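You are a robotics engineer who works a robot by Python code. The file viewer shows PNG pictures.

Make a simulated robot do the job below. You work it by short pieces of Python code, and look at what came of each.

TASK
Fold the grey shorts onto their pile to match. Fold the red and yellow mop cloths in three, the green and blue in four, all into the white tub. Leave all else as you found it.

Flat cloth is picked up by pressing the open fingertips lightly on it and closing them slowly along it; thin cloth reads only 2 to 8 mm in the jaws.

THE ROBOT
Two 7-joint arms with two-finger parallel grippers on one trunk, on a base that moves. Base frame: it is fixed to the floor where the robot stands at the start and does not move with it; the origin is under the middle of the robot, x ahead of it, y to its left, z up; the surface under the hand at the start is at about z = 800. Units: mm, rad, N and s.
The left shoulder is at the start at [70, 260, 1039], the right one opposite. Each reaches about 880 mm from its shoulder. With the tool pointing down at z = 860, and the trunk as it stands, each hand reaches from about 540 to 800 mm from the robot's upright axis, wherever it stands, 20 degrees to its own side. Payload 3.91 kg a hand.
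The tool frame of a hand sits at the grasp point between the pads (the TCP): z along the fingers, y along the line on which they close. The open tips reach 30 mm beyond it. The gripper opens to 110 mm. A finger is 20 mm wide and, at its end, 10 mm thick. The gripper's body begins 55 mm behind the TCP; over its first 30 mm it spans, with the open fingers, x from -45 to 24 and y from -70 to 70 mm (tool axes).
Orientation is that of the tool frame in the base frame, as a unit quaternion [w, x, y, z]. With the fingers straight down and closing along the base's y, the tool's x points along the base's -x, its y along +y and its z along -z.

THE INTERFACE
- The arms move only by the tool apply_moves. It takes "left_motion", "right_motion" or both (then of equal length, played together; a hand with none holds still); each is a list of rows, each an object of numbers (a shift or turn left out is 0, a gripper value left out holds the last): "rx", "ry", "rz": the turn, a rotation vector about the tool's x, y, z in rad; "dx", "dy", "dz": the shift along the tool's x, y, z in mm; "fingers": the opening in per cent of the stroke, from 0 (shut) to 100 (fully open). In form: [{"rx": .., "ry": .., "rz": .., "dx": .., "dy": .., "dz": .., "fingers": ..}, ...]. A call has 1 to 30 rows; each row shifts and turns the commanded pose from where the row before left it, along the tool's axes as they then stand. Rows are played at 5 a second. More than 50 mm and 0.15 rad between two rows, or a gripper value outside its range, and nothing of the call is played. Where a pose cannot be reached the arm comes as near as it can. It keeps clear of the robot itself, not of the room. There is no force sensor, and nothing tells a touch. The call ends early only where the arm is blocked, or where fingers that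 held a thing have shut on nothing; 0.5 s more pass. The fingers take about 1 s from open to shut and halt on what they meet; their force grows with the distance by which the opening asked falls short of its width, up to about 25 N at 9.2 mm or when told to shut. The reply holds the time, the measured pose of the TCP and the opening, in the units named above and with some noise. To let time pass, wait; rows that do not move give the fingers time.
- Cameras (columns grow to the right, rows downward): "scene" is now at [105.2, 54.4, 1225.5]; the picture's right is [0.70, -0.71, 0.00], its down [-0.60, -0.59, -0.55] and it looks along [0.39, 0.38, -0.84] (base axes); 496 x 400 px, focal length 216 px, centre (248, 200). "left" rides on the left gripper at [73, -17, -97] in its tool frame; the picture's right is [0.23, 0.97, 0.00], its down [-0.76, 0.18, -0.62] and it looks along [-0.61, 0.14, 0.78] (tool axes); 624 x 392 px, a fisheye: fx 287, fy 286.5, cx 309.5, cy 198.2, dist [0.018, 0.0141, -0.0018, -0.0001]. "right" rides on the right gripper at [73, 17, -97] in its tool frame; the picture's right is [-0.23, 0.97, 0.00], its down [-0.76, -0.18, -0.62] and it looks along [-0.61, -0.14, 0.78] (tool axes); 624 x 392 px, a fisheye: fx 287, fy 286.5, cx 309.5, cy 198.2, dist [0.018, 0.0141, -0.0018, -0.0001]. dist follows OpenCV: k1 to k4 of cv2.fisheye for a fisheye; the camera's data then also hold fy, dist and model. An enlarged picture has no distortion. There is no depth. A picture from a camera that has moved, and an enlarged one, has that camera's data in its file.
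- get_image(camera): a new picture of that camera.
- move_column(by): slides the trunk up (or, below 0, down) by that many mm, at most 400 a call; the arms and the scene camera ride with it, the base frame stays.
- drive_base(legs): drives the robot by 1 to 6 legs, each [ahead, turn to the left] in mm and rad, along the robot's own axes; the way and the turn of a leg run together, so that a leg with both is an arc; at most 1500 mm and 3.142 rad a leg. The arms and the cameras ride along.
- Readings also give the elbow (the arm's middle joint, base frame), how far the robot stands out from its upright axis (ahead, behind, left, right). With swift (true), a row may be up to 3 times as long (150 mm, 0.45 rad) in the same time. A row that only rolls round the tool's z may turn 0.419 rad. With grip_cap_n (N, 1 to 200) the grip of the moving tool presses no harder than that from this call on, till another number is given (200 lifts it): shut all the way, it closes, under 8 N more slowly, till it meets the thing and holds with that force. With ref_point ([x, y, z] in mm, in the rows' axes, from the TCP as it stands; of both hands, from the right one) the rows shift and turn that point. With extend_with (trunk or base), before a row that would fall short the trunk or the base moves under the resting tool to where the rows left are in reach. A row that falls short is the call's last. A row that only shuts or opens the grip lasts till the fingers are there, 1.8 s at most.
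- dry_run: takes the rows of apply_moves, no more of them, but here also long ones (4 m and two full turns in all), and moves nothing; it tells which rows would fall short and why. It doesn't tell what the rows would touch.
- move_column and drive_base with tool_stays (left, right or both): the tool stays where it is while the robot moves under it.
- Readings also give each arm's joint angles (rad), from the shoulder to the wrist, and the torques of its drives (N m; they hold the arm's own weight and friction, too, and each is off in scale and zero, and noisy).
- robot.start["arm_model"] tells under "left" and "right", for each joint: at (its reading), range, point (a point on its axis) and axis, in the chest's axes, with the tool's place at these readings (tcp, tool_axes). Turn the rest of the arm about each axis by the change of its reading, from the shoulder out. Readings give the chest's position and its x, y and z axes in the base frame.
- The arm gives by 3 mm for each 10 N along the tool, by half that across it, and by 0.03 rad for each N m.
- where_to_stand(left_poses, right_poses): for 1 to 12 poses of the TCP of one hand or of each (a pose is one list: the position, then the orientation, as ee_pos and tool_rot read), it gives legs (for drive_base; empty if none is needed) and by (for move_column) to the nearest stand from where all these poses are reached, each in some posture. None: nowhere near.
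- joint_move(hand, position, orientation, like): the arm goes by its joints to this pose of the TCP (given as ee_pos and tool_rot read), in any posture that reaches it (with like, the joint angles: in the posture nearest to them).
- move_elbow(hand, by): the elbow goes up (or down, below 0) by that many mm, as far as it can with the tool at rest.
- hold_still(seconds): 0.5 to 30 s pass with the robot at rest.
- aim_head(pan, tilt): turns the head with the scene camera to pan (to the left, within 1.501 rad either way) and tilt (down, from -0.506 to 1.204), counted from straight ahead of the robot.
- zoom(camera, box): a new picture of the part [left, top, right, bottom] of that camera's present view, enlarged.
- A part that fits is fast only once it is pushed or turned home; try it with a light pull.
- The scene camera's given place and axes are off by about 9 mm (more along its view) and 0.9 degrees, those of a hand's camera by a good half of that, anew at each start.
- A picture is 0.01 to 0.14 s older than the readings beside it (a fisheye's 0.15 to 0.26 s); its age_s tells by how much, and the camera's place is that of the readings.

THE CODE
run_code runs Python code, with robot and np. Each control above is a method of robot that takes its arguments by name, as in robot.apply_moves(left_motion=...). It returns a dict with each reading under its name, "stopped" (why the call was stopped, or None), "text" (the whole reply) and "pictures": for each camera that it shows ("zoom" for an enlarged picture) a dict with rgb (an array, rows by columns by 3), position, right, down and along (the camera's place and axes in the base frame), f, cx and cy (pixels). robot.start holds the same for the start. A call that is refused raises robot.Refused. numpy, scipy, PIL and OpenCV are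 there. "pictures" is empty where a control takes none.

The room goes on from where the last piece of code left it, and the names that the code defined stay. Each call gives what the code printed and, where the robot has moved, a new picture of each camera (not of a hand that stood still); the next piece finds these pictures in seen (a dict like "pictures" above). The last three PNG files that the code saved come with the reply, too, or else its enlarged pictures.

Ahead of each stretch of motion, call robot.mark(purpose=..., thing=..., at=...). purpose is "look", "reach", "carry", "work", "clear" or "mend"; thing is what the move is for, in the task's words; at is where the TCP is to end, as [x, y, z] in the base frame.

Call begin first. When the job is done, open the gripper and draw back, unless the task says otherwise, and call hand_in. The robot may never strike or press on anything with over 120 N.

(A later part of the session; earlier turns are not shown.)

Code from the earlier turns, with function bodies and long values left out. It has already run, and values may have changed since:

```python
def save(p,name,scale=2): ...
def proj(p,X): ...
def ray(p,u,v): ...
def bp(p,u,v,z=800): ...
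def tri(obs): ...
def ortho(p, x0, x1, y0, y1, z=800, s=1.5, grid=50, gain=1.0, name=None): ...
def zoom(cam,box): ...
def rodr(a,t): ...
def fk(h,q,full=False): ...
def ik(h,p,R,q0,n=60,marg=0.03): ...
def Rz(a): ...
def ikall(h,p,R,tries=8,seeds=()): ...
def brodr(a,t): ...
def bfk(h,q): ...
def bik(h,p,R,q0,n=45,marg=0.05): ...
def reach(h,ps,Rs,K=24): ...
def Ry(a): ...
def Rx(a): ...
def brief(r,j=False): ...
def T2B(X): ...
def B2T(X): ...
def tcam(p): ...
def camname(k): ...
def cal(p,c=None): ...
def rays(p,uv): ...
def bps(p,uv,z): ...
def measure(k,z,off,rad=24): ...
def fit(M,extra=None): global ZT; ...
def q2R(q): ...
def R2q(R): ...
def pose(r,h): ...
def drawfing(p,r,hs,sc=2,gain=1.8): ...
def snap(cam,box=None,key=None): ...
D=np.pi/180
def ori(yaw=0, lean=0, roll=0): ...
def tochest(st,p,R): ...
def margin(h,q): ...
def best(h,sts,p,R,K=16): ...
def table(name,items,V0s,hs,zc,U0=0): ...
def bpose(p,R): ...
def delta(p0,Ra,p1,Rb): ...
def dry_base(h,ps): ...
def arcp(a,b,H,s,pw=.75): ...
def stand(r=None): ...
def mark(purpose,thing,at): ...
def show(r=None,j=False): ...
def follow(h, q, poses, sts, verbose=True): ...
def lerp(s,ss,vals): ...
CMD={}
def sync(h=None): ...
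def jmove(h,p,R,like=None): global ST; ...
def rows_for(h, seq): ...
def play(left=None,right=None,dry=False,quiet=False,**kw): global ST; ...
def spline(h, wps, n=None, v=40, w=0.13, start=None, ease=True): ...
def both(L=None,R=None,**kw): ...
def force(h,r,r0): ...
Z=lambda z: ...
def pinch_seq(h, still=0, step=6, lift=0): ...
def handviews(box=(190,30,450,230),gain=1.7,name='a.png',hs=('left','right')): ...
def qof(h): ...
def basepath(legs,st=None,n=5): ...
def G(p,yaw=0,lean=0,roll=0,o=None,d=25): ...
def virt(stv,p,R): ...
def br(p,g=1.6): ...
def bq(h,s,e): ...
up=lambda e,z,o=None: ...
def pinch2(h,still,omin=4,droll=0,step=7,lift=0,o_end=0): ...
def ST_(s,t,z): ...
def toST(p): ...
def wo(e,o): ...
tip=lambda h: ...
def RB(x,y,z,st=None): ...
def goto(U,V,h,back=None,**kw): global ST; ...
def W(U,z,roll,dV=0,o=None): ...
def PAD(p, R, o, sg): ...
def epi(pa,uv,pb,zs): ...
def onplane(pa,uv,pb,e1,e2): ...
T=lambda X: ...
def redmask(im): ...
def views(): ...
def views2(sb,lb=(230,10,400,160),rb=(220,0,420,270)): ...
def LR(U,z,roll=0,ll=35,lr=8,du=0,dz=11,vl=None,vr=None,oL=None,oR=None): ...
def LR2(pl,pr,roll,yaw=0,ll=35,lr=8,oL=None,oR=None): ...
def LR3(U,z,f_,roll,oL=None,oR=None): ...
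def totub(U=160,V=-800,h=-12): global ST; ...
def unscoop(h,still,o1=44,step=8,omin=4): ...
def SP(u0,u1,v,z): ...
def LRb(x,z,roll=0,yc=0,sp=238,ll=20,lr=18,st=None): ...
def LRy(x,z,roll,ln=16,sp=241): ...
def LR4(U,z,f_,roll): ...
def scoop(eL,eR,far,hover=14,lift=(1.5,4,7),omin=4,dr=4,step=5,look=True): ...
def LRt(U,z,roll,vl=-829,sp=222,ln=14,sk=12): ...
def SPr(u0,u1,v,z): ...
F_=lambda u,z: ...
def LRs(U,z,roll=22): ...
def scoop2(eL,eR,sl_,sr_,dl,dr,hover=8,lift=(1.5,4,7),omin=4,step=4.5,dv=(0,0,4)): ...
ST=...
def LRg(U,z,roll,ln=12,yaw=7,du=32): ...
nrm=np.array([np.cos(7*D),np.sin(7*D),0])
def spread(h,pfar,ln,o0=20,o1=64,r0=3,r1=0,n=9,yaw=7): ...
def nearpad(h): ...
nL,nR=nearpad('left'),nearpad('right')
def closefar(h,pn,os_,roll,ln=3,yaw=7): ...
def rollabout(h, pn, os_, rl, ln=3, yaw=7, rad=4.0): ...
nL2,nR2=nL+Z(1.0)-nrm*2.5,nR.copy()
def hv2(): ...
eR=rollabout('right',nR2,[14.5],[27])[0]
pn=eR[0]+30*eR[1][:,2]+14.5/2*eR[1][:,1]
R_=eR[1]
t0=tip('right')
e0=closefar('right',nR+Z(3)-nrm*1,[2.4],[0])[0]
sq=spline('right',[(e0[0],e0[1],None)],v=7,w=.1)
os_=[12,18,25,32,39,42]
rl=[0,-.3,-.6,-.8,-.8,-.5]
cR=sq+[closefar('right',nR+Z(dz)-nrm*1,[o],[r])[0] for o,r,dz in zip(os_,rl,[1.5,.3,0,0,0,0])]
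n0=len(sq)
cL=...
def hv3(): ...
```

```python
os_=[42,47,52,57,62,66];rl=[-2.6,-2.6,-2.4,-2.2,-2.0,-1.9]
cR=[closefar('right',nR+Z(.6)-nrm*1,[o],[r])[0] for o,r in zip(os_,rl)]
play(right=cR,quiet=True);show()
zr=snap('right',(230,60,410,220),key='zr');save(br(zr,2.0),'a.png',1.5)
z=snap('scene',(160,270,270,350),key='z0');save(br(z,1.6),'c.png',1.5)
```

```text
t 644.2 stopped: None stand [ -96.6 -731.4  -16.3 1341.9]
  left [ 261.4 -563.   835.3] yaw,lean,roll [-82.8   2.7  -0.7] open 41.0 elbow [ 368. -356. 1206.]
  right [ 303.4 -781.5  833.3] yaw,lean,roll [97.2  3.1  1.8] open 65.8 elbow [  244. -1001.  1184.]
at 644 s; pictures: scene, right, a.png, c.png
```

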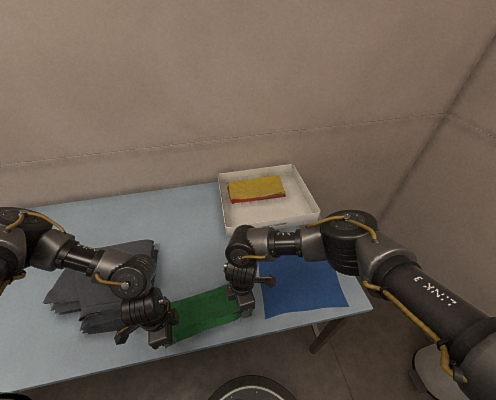

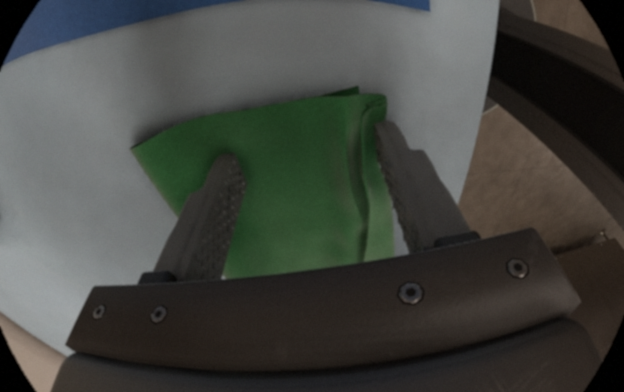

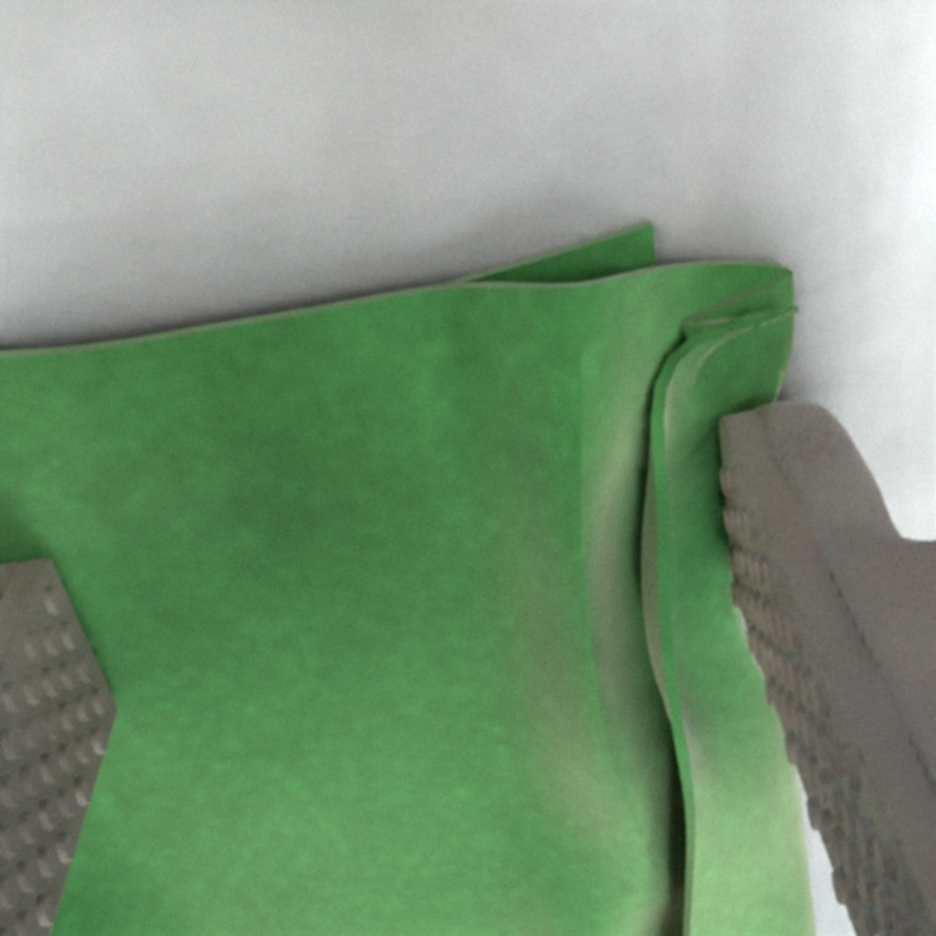

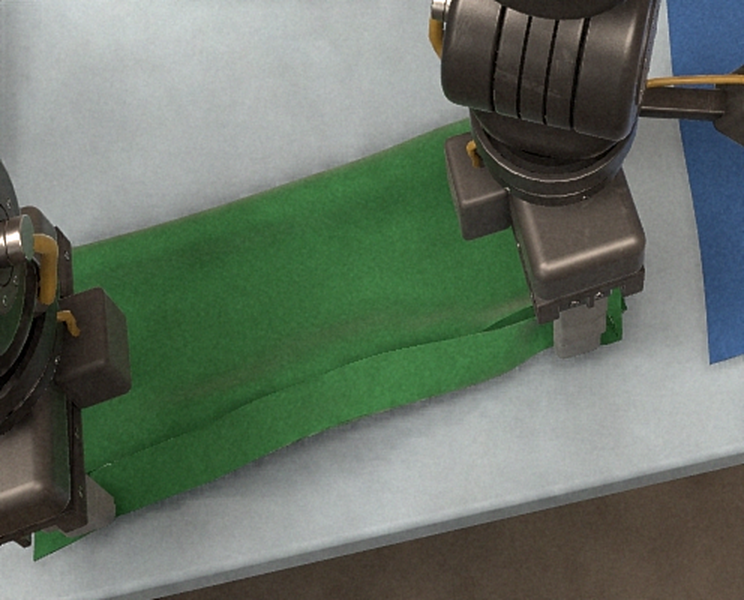

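```python
os_=[66,66,54,42,31,22,16];hh=[3.5,7.5,7.5,7.5,7.2,6.8,6.2]
rl=[np.arcsin(h_/(o+4))/D for o,h_ in zip(os_,hh)];print(np.round(rl,1))
cR=[PAD(nR+Z(.3+5*np.sin(r*D))-nrm*1,ori(97,3,-r),float(o),1) for o,r in zip(os_,rl)]
play(right=cR,quiet=True);show()
zr=snap('right',(255,80,375,230),key='zr');save(br(zr,2.0),'a.png',1.5)
z=snap('scene',(160,270,270,350),key='z0');save(br(z,1.6),'c.png',1.5)
```

```text
[ 2.9  6.2  7.4  9.4 11.9 15.2 18.1]
t 646.1 stopped: None stand [ -96.2 -731.8  -16.3 1340.4]
  left [ 261.5 -563.1  835.3] yaw,lean,roll [-82.8   2.7  -0.7] open 41.0 elbow [ 369. -356. 1205.]
  right [ 267.9 -786.5  835.3] yaw,lean,roll [ 97.    3.3 -18.1] open 15.4 elbow [  236. -1038.  1168.]
at 646 s; pictures: scene, right, a.png, c.png
```

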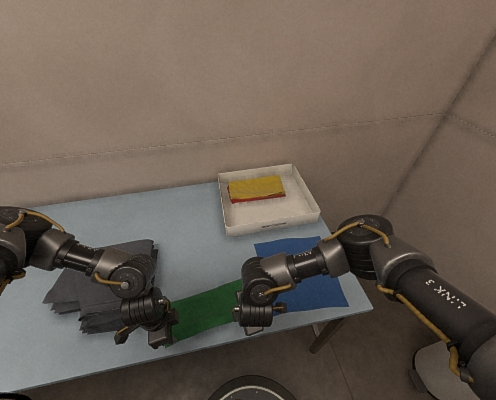

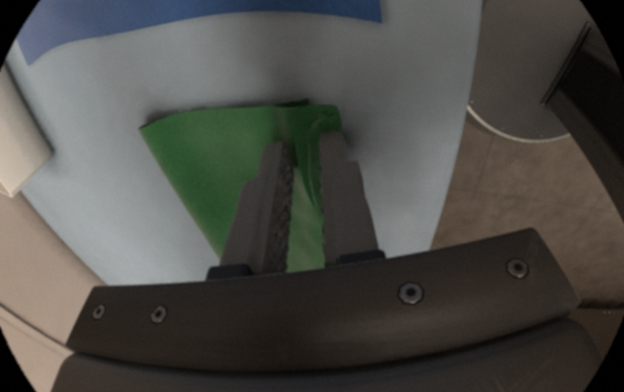

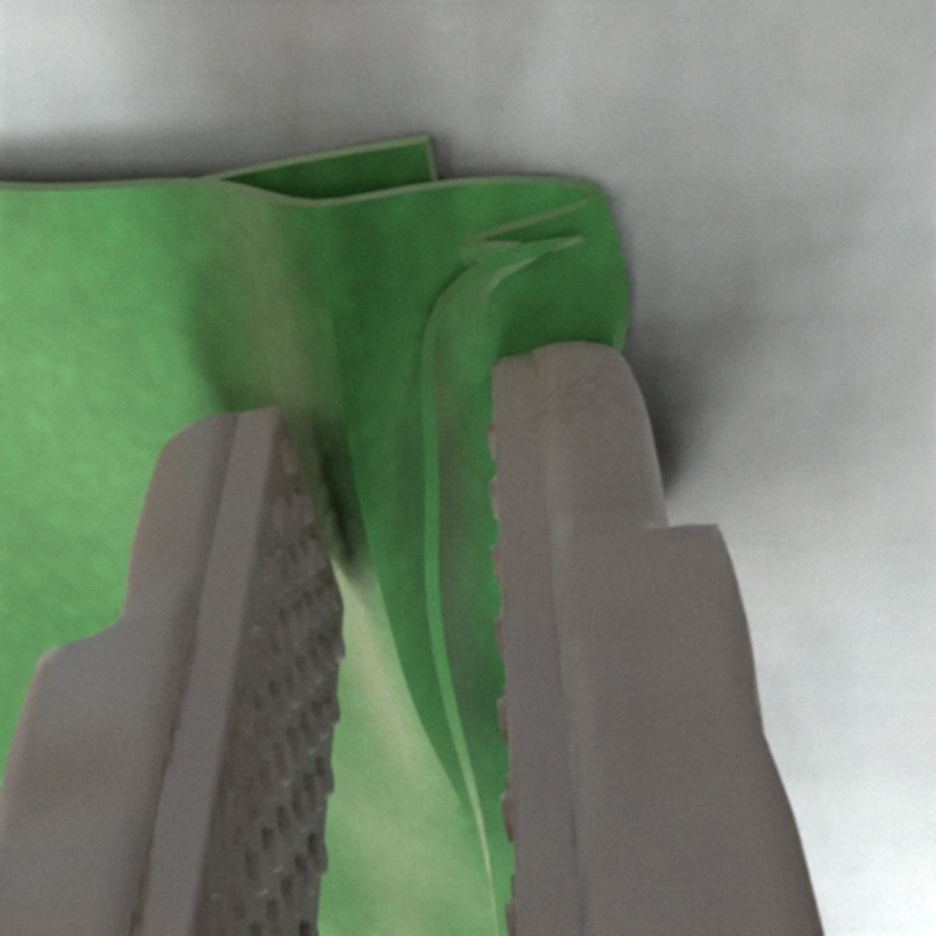

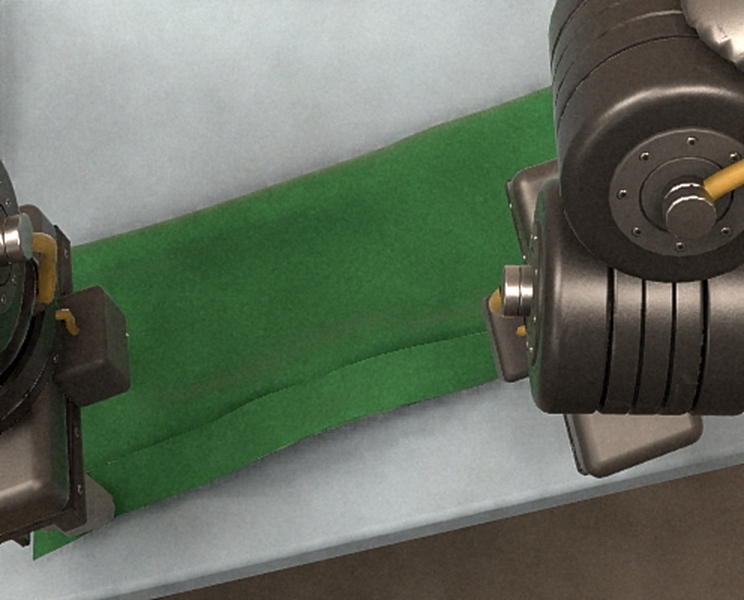

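```python
eR=cR[-1];R_=eR[1];pn=eR[0]+30*R_[:,2]+16/2*R_[:,1]
sq=[PAD(pn+Z(dz),R_,o,1) for dz,o in((3,16),(4,11),(4.5,7),(4.5,3),(4.5,0),(4.5,0))]
play(right=sq,quiet=True);show()
zr=snap('right',(255,80,375,230),key='zr');i0=br(zr,2.0)
t0=tip('right')
sq=spline('right',[G(t0+Z(8)-nrm*2,97,3,-10,d=30),G(t0+Z(18)-nrm*4,97,3,0,d=30)],v=8,w=.1)
if ST['right_opening']>0.3: play(right=sq,quiet=True);show()
zr=snap('right',(255,80,375,230),key='zr');save(np.concatenate([i0,br(zr,2.0)],1),'a.png',1.2)
z=snap('scene',(160,270,270,350),key='z0');save(br(z,1.6),'c.png',1.5)
```

```text
t 647.3 stopped: None stand [ -96.  -731.5  -16.3 1340.4]
  left [ 261.5 -563.   835.3] yaw,lean,roll [-82.8   2.7  -0.7] open 41.0 elbow [ 369. -356. 1205.]
  right [ 260.9 -787.1  837.1] yaw,lean,roll [ 97.    3.1 -18.3] open 2.6 elbow [  234. -1039.  1167.]
t 648.6 stopped: None stand [ -95.8 -731.5  -16.3 1340.3]
  left [ 261.6 -563.1  835.3] yaw,lean,roll [-82.8   2.7  -0.7] open 41.0 elbow [ 369. -356. 1205.]
  right [ 265.6 -786.4  856. ] yaw,lean,roll [96.9  3.  -0.1] open 2.4 elbow [  246. -1023.  1189.]
at 649 s; pictures: scene, right, a.png, c.png
```

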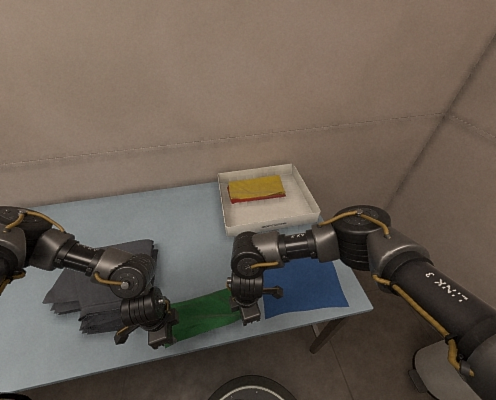

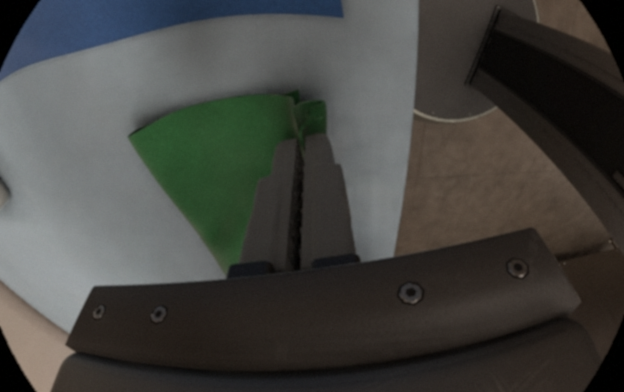

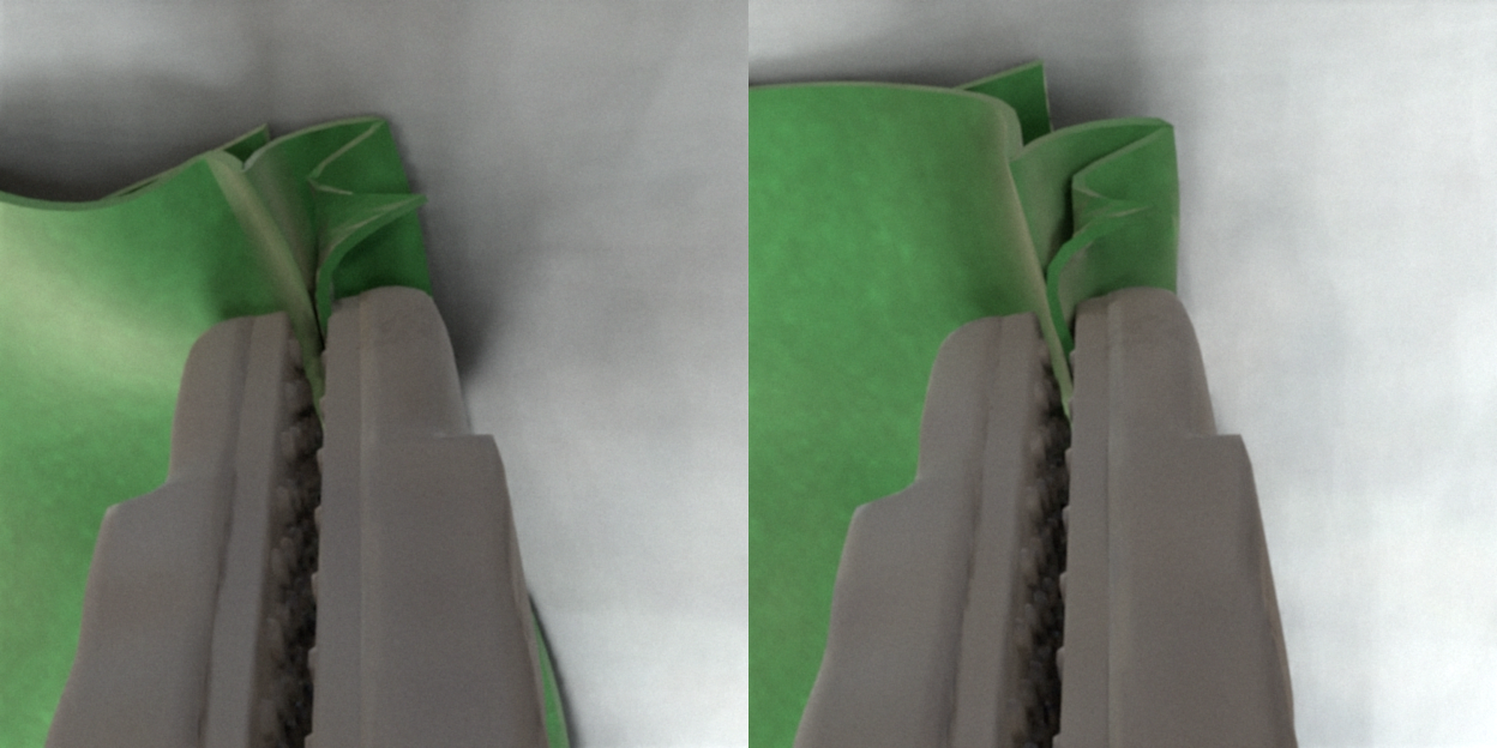

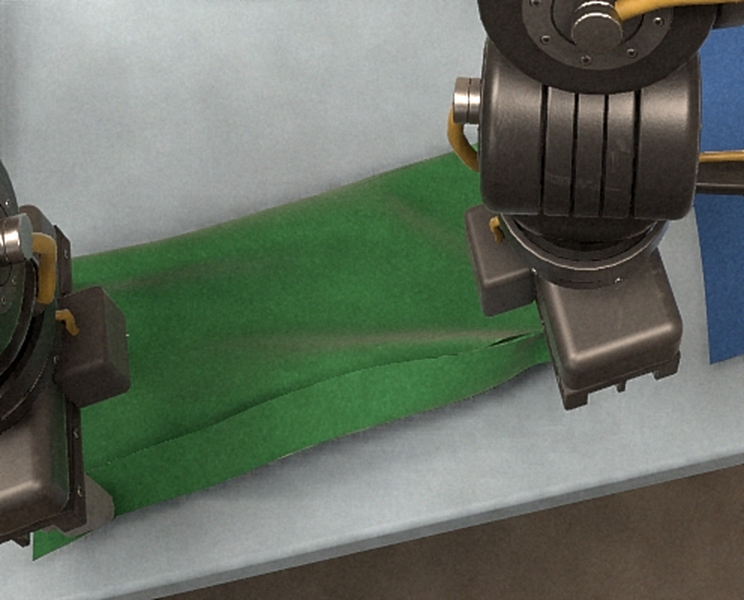

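```python
t0=tip('right');print(t0)
sq=[G(t0,97,3,0,o=o,d=30) for o in (12,20)]+[G(t0+nrm*a+Z(b),97,3,0,o=20,d=30) for a,b in((2,2),(12,4),(26,3),(36,1),(38,0))]
play(right=sq,quiet=True);show()
zr=snap('right',(280,50,440,230),key='zr');save(br(zr,2.0),'a.png',1.5)
z=snap('scene',(160,270,270,350),key='z0');save(br(z,1.6),'c.png',1.5)
```

```text
[ 265.79316404 -785.42791694  826.02382177]
t 650.9 stopped: None stand [ -95.9 -731.4  -16.3 1340.3]
  left [ 261.6 -563.1  835.3] yaw,lean,roll [-82.8   2.7  -0.7] open 41.0 elbow [ 369. -356. 1205.]
  right [ 304.1 -782.6  856. ] yaw,lean,roll [97.1  3.  -0.1] open 19.4 elbow [  250. -1011.  1197.]
at 651 s; pictures: scene, right, a.png, c.png
```

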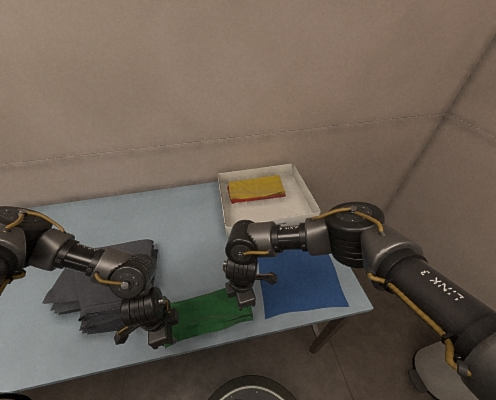

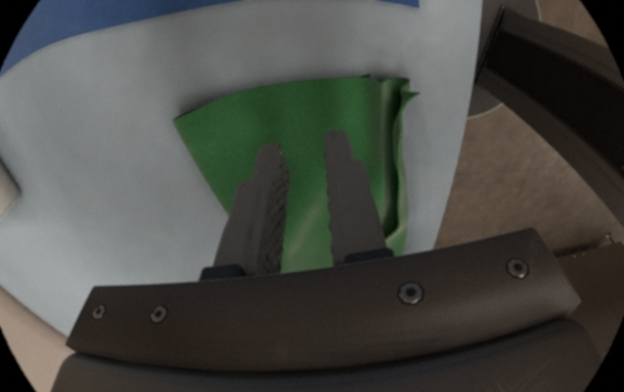

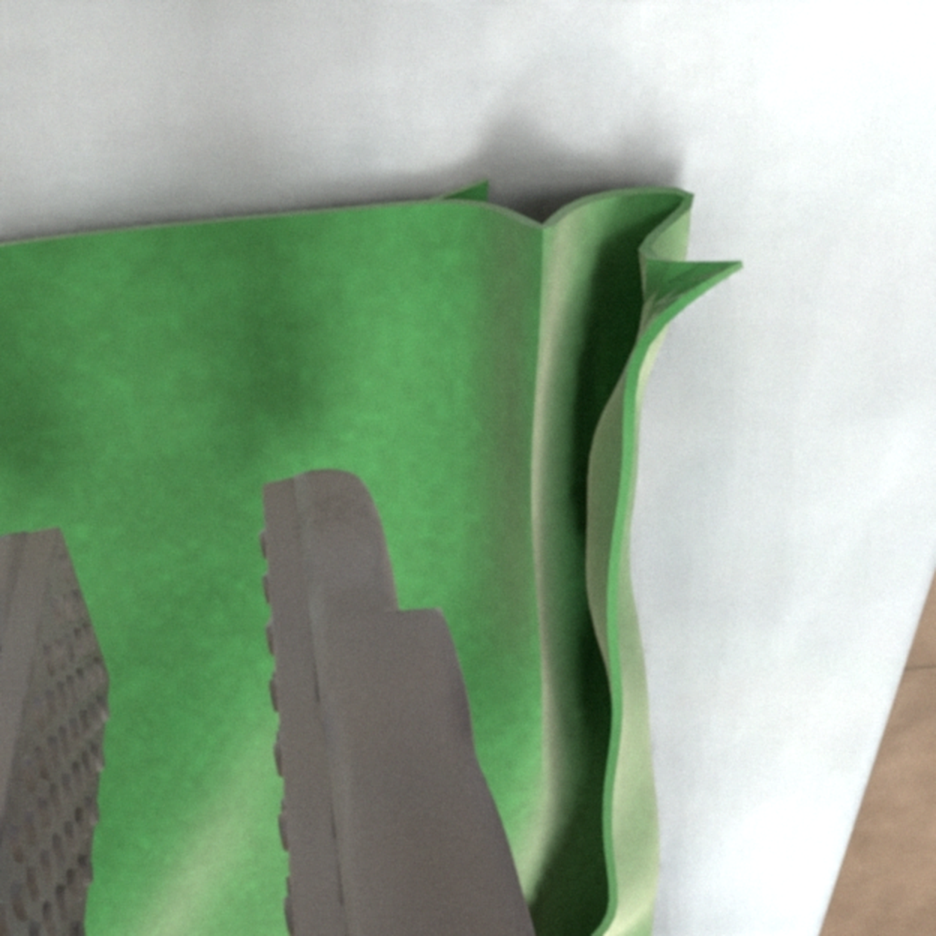

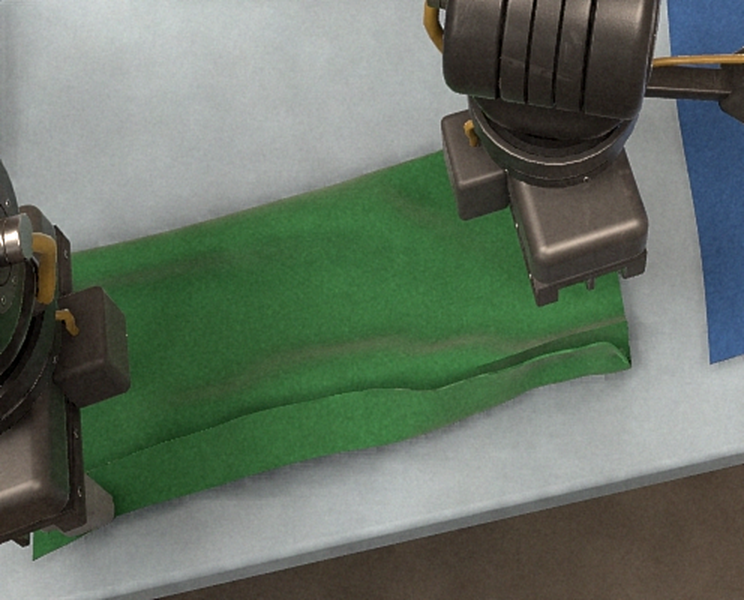

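```python
c=cal(zr);s_=cal(z)
for nm,(u,v),zz in [('hinge end',(692,195),802),('lower corner',(487,181),801),('crest end',(543,226),812),('crest mid',(533,500),812),('crest far',(548,800),812),('flap mid',(620,500),819),('flap far',(606,900),817),('corner',(742,263),820),('hinge far',(658,850),802)]:
    print(nm,np.round(bp(c,u/1.5,v/1.5,zz),1))
X,e=tri([(c,543/1.5,226/1.5),(s_,626/1.5,321/1.5)]);print('crest end',np.round(X,1),e)
X,e=tri([(c,692/1.5,195/1.5),(s_,630/1.5,368/1.5)]);print('hinge end',np.round(X,1),e)
ortho(s_,200,420,-840,-520,802,s=3.2,grid=20,gain=1.6,name='o.png');
```

```text
hinge end [ 249.9 -807.3  802. ]
lower corner [ 270.5 -810.4  801. ]
crest end [ 267.  -809.3  812. ]
crest mid [ 265.8 -779.7  812. ]
crest far [ 260.5 -734.1  812. ]
flap mid [ 258.4 -782.9  819. ]
flap far [ 252.4 -719.1  817. ]
corner [ 250.5 -807.   820. ]
hinge far [ 240.6 -712.7  802. ]
crest end [ 266.  -809.9  810.8] [array([ 5.8, -8.3]), array([-1.7, -1. ])]
hinge end [ 248.9 -808.2  801.1] [array([ 5.9, -8.8]), array([-1.9, -0.9])]
at 651 s; pictures: o.png
```

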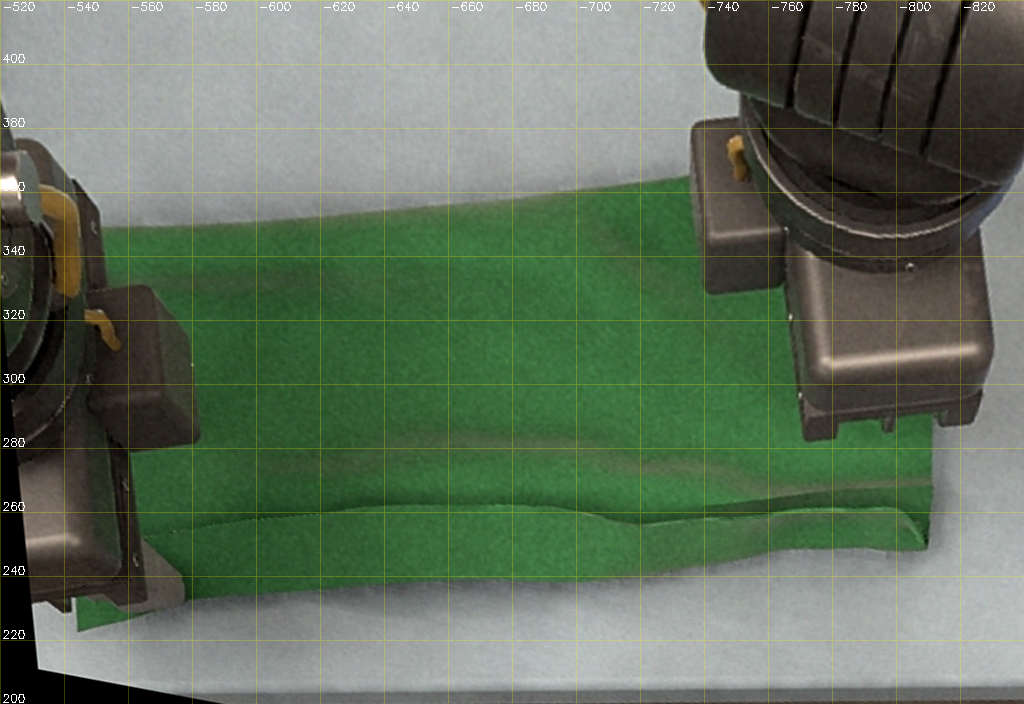

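```python
sR=spread('right',[304,-781,800.6],3,o0=19,o1=64,r0=0.5,r1=-.3,n=9,yaw=5)
sq=spline('right',[up(sR[0],8),sR[0]],v=9)
play(right=sq+sR[1:],quiet=True);show()
zr=snap('right',(280,50,460,240),key='zr');save(br(zr,2.0),'a.png',1.5)
z=snap('scene',(160,270,270,350),key='z0');save(br(z,1.6),'c.png',1.5)
```

```text
t 654.0 stopped: None stand [ -96.  -731.4  -16.3 1340.5]
  left [ 261.6 -563.2  835.3] yaw,lean,roll [-83.    2.8  -0.7] open 41.0 elbow [ 369. -356. 1205.]
  right [ 273.7 -783.9  832.5] yaw,lean,roll [95.   3.2 -0. ] open 63.6 elbow [  241. -1017.  1177.]
at 654 s; pictures: scene, right, a.png, c.png
```

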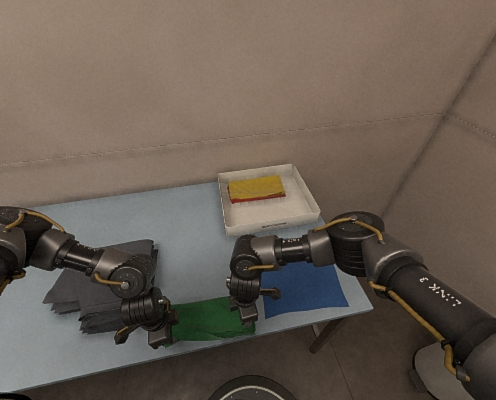

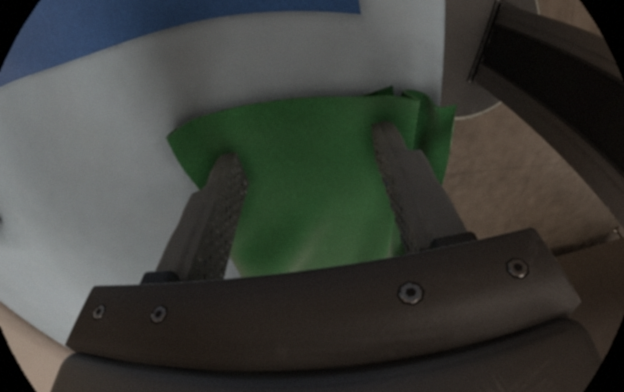

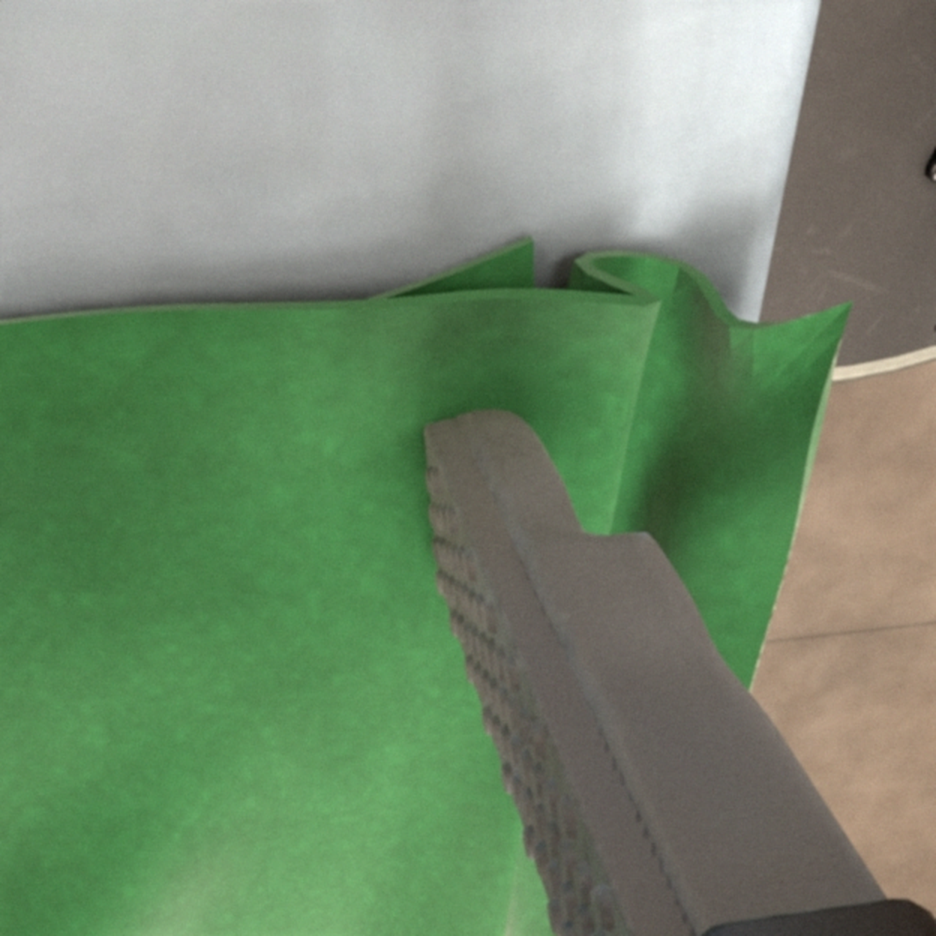

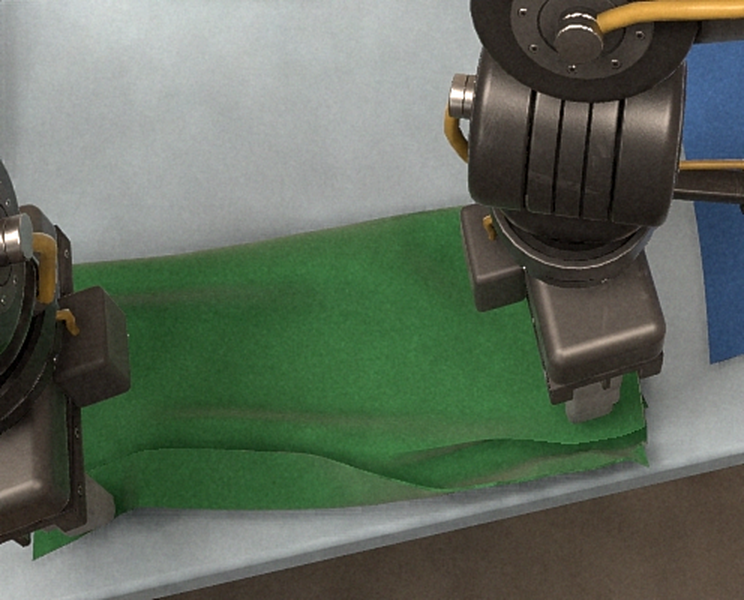

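```python
p,R_=CMD['right'];n5=np.array([np.cos(3*D),np.sin(3*D),0])
sq=spline('right',[(p+n5*58,R_,None)],v=11)
q=p+n5*58
sq+=[(q+Z(4),R_,None),(q+Z(14),R_,64.)]
sq+=spline('right',[(q+Z(28)-n5*14,R_,50.),(q+Z(34)-n5*40,R_,36.)],start=(q+Z(14),R_),v=14,ease=False)
play(right=sq,quiet=True);show()
zr=snap('right',(250,50,430,240),key='zr');save(br(zr,2.0),'a.png',1.5)
z=snap('scene',(160,270,270,350),key='z0');save(br(z,1.6),'c.png',1.5)
```

```text
t 657.8 stopped: None stand [ -95.7 -731.6  -16.3 1341.6]
  left [ 261.8 -563.1  835.3] yaw,lean,roll [-82.8   2.7  -0.7] open 41.0 elbow [ 368. -356. 1206.]
  right [ 291.3 -784.7  865. ] yaw,lean,roll [94.9  3.  -0.6] open 36.0 elbow [  251. -1019.  1201.]
at 658 s; pictures: scene, right, a.png, c.png
```

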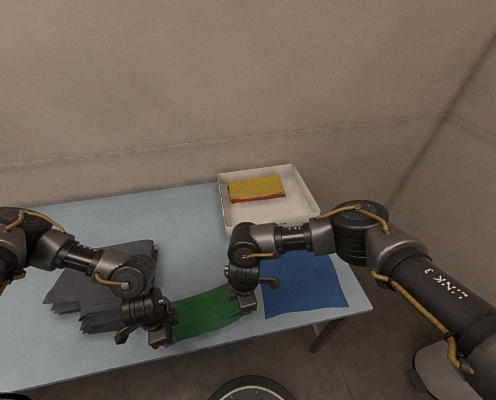

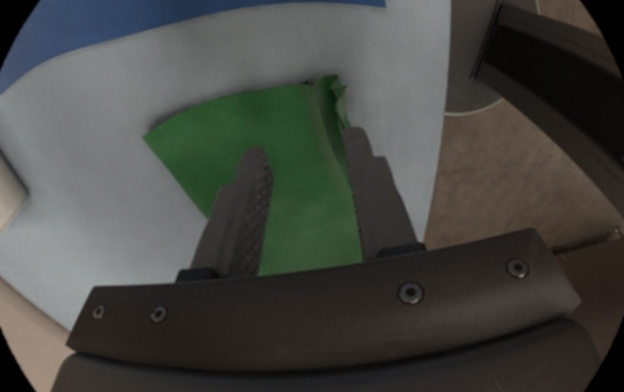

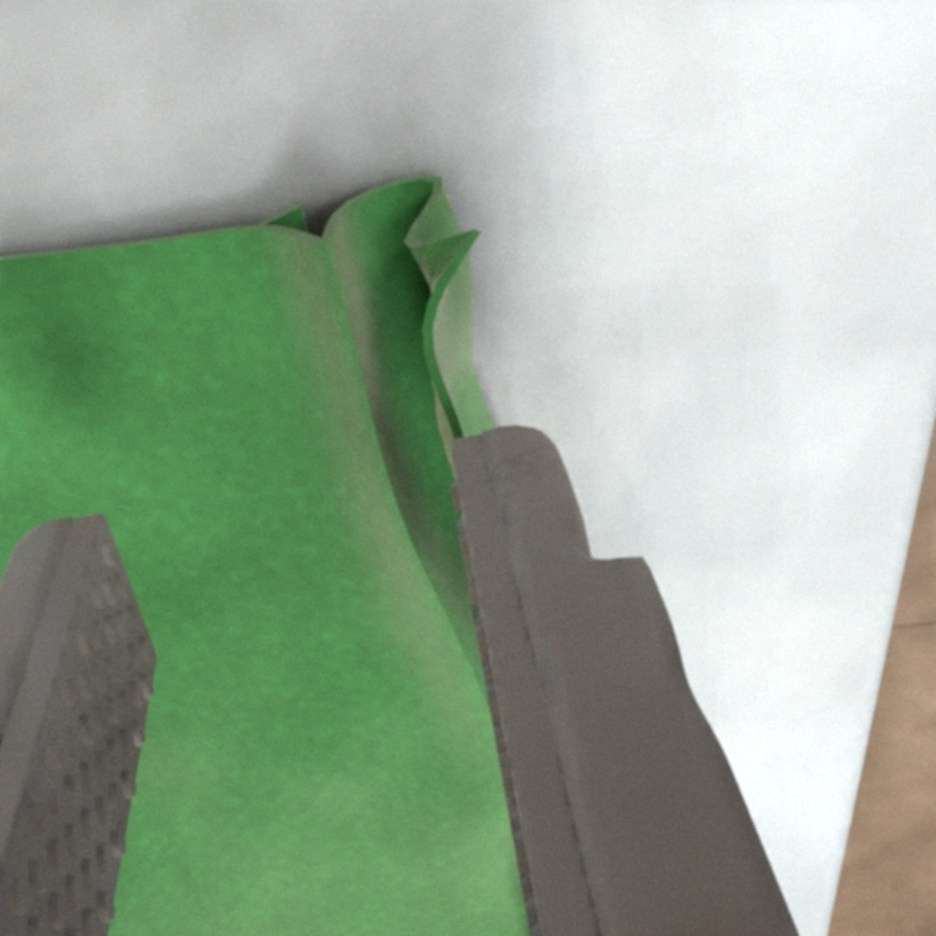

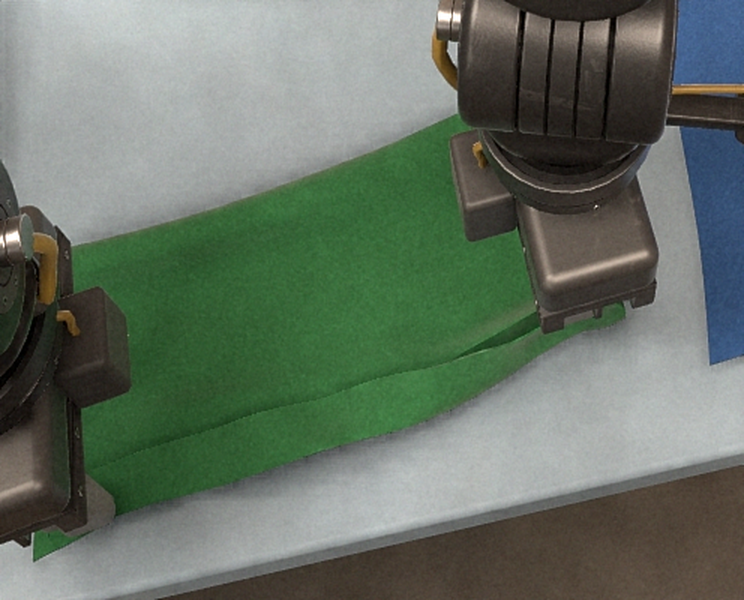

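```python
c=cal(zr);s_=cal(z)
for nm,(u,v),zz in [('hinge end',(440,178),801),('lower corner',(303,208),801),('crest end',(325,238),810),('crest',(375,420),809),('crest far',(440,610),807),('flap',(428,335),819),('flap2',(460,435),819),('corner',(480,232),820),('hinge',(473,350),801),('hinge2',(495,425),801),('fold end',(0,0),801)]:
    print(nm,np.round(bp(c,u/1.5,v/1.5,zz),1))
ortho(s_,200,420,-840,-520,802,s=3.2,grid=20,gain=1.6,name='o.png');print(np.round(s_['position']))
```

```text
hinge end [ 272.2 -809.1  801. ]
lower corner [ 288. -808.  801.]
crest end [ 285.6 -807.4  810. ]
crest [ 282.4 -784.6  809. ]
crest far [ 276.3 -753.8  807. ]
flap [ 275.5 -798.9  819. ]
flap2 [ 272.7 -786.6  819. ]
corner [ 269.5 -809.4  820. ]
hinge [ 269.5 -788.3  801. ]
hinge2 [ 267.2 -777.8  801. ]
fold end [ 316.3 -832.9  801. ]
[  43. -771. 1542.]
at 658 s; pictures: o.png
```

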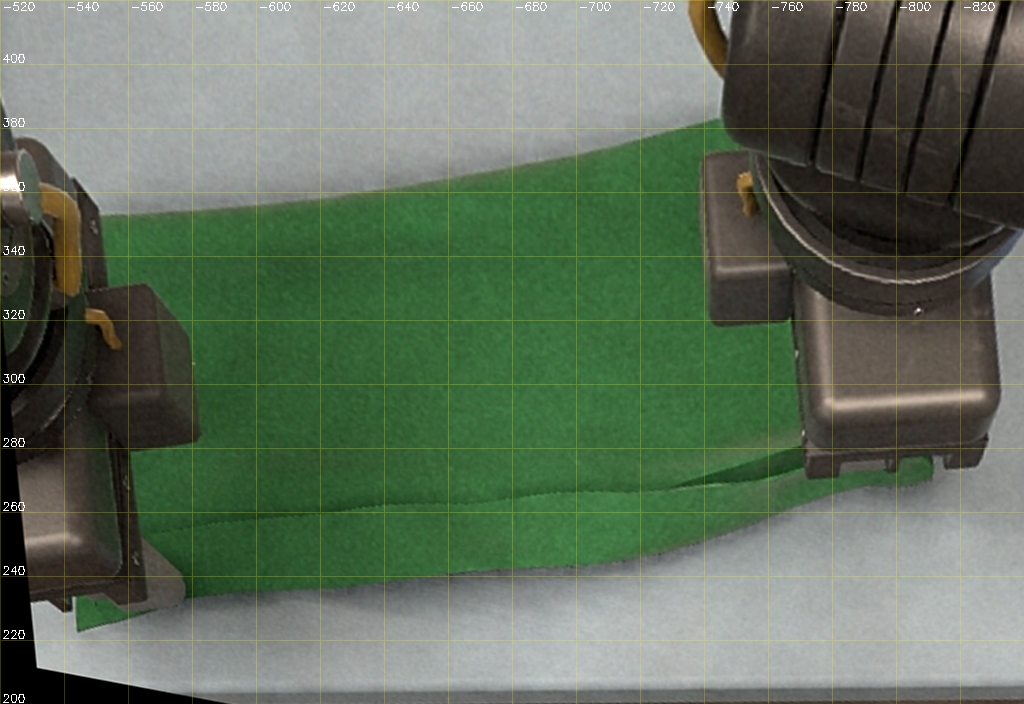

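```python
R_=ori(98,8,0)
e=PAD([278.5,-791,810.5],R_,22,-1)
sq=spline('right',[(e[0]+Z(18),R_,22),e],v=9)
play(right=sq,quiet=True);show()
zr=snap('right',(255,80,375,230),key='zr');save(br(zr,2.0),'a.png',1.5)
```

```text
t 659.7 stopped: None stand [ -95.9 -731.7  -16.3 1341.6]
  left [ 261.8 -563.1  835.3] yaw,lean,roll [-82.8   2.7  -0.7] open 41.0 elbow [ 368. -356. 1206.]
  right [ 268.7 -796.5  840.6] yaw,lean,roll [97.9  7.9  0.2] open 22.1 elbow [  238. -1052.  1178.]
at 660 s; pictures: scene, right, a.png
```

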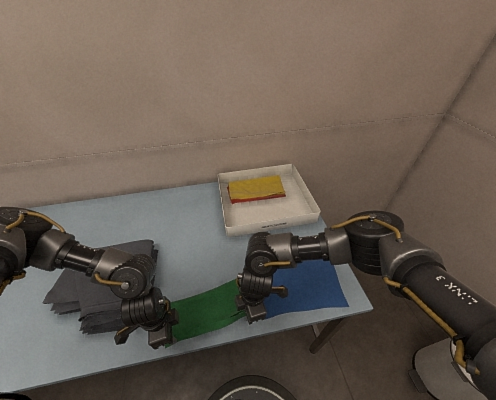

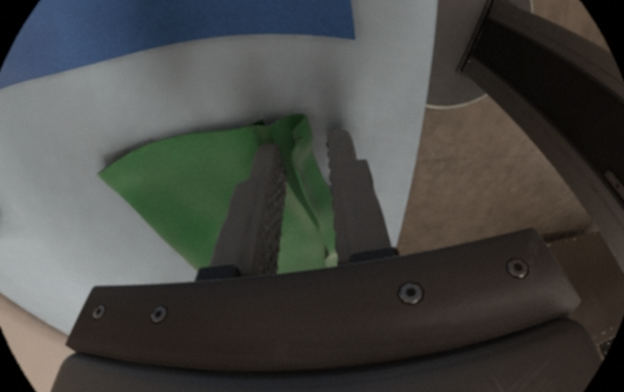

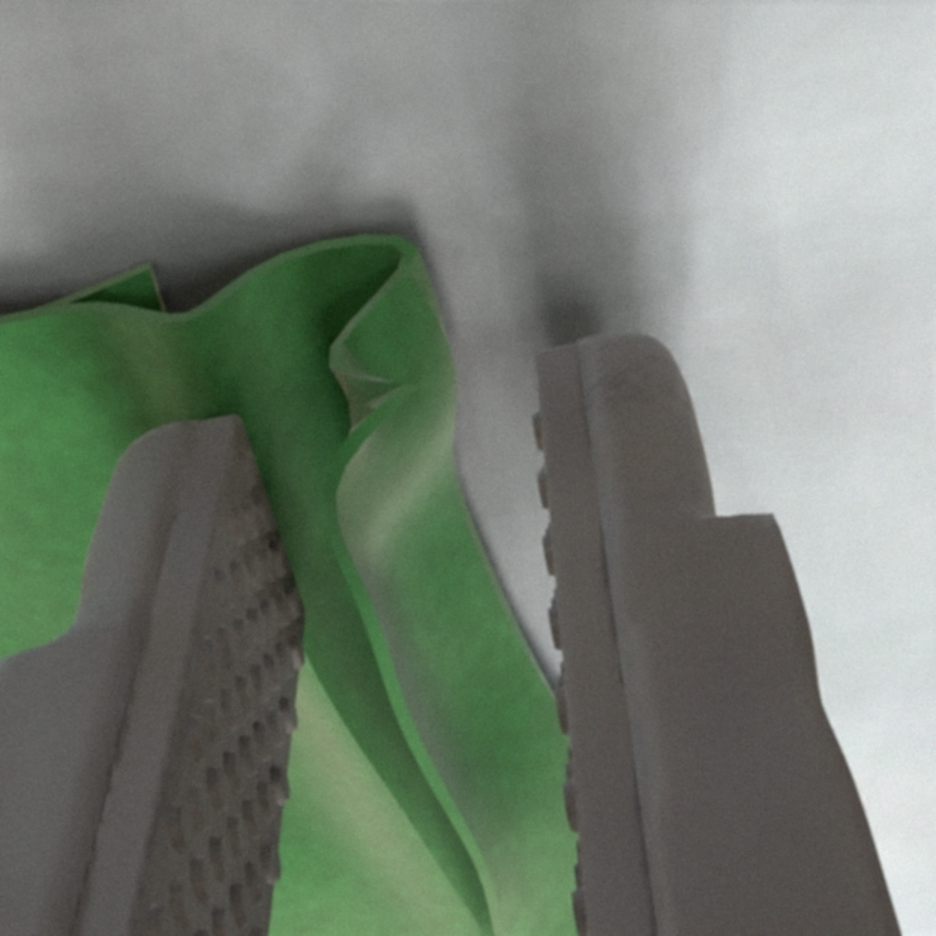

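```python
sq=[PAD([278.5,-791,810.0],R_,o,-1) for o in(17,12,7.5,3.5)]+[PAD([278.5,-791,810.0],R_,2,-1)[:2]+(0,)]*2
play(right=sq,quiet=True);show()
zr=snap('right',(255,80,375,230),key='zr');i0=br(zr,2.0)
t0=tip('right');n8=np.array([np.cos(8*D),np.sin(8*D),0])
if ST['right_opening']>0.3:
    sq=spline('right',[G(t0+Z(8)-n8*6,98,8,-12,d=30),G(t0+Z(12)-n8*20,98,8,-26,d=30)],v=8,w=.1)
    if play(right=sq,dry=True):play(right=sq,quiet=True);show()
zr=snap('right',(255,80,375,230),key='zr');save(np.concatenate([i0,br(zr,2.0)],1),'a.png',1.2)
z=snap('scene',(160,270,270,350),key='z0');save(br(z,1.6),'c.png',1.5)
```

```text
t 661.5 stopped: None stand [ -95.9 -731.6  -16.3 1341.6]
  left [ 261.8 -563.1  835.3] yaw,lean,roll [-82.8   2.7  -0.7] open 41.0 elbow [ 368. -356. 1206.]
  right [ 278.5 -795.2  840.3] yaw,lean,roll [97.9  7.9  0. ] open 1.9 elbow [  239. -1048.  1179.]
dry: every row is in reach
t 663.4 stopped: None stand [ -95.8 -731.7  -16.3 1340.6]
  left [ 261.8 -563.2  835.3] yaw,lean,roll [-82.8   2.7  -0.7] open 41.0 elbow [ 369. -356. 1206.]
  right [ 246.  -799.9  848.8] yaw,lean,roll [ 97.8   8.2 -25.9] open 1.9 elbow [  217. -1090.  1154.]
at 664 s; pictures: scene, right, a.png, c.png
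```

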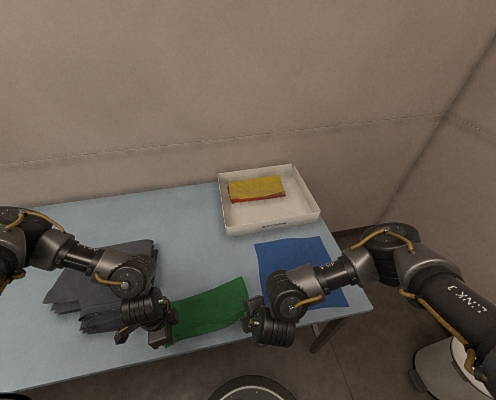

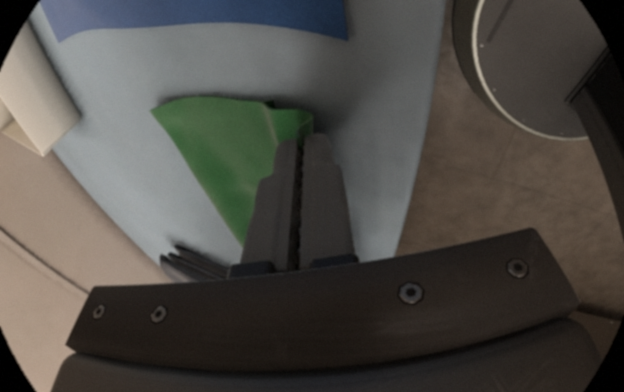

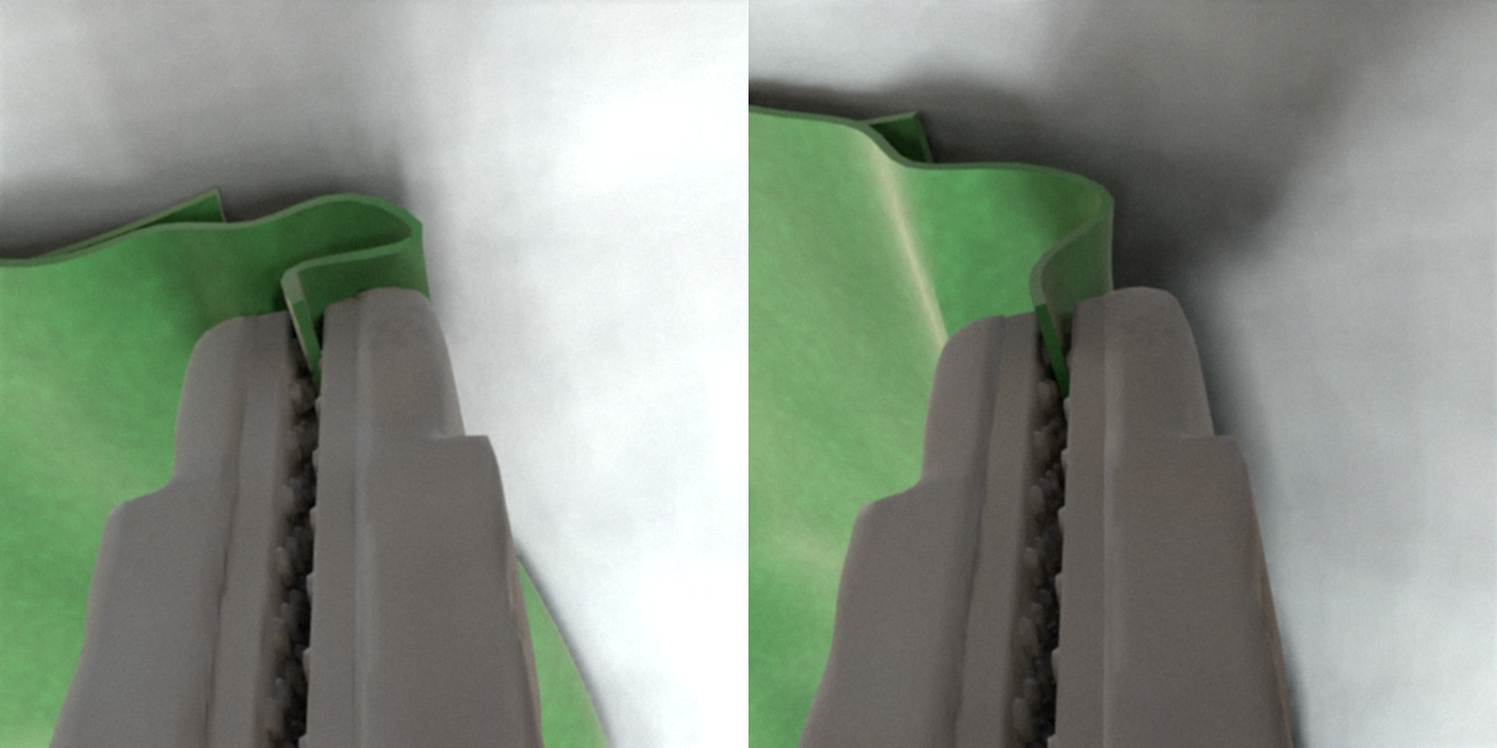

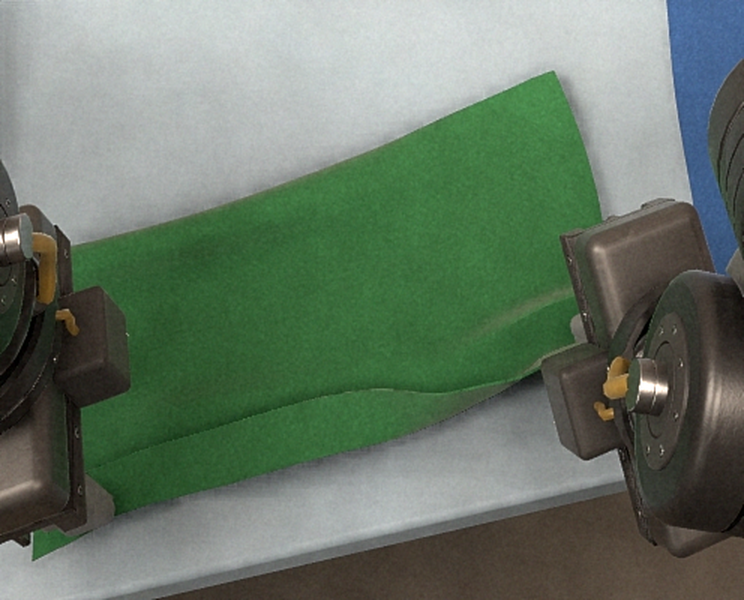

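```python
s_=cal(z);ortho(s_,200,420,-840,-520,802,s=3.2,grid=20,gain=1.6,name='o.png')
print(tip('right'))
def slide(U,V,zc,ln,r,o,yaw=8):
    # near pad's lowest corner at height zc
    R=ori(-90+yaw,ln,r);return PAD([U,V,zc+10*abs(np.sin(ln*D))+5*np.sin(r*D)],R,o,-1)
pL,RL=CMD['left']
for ln in(15,20,25):
    e=slide(240,-735,802,ln,12,28,14)
    sq=spline('left',[(pL+Z(8),RL,41),up(slide(238,-640,802,10,6,34),40),up(e,32),e],v=30)
    print(ln,len(sq));play(left=sq,dry=True)
```

```text
[ 257.70437056 -793.92263512  822.        ]
15 10
dry: every row is in reach
20 10
dry: every row is in reach
25 9
dry: every row is in reach
at 664 s; pictures: scene, o.png
```

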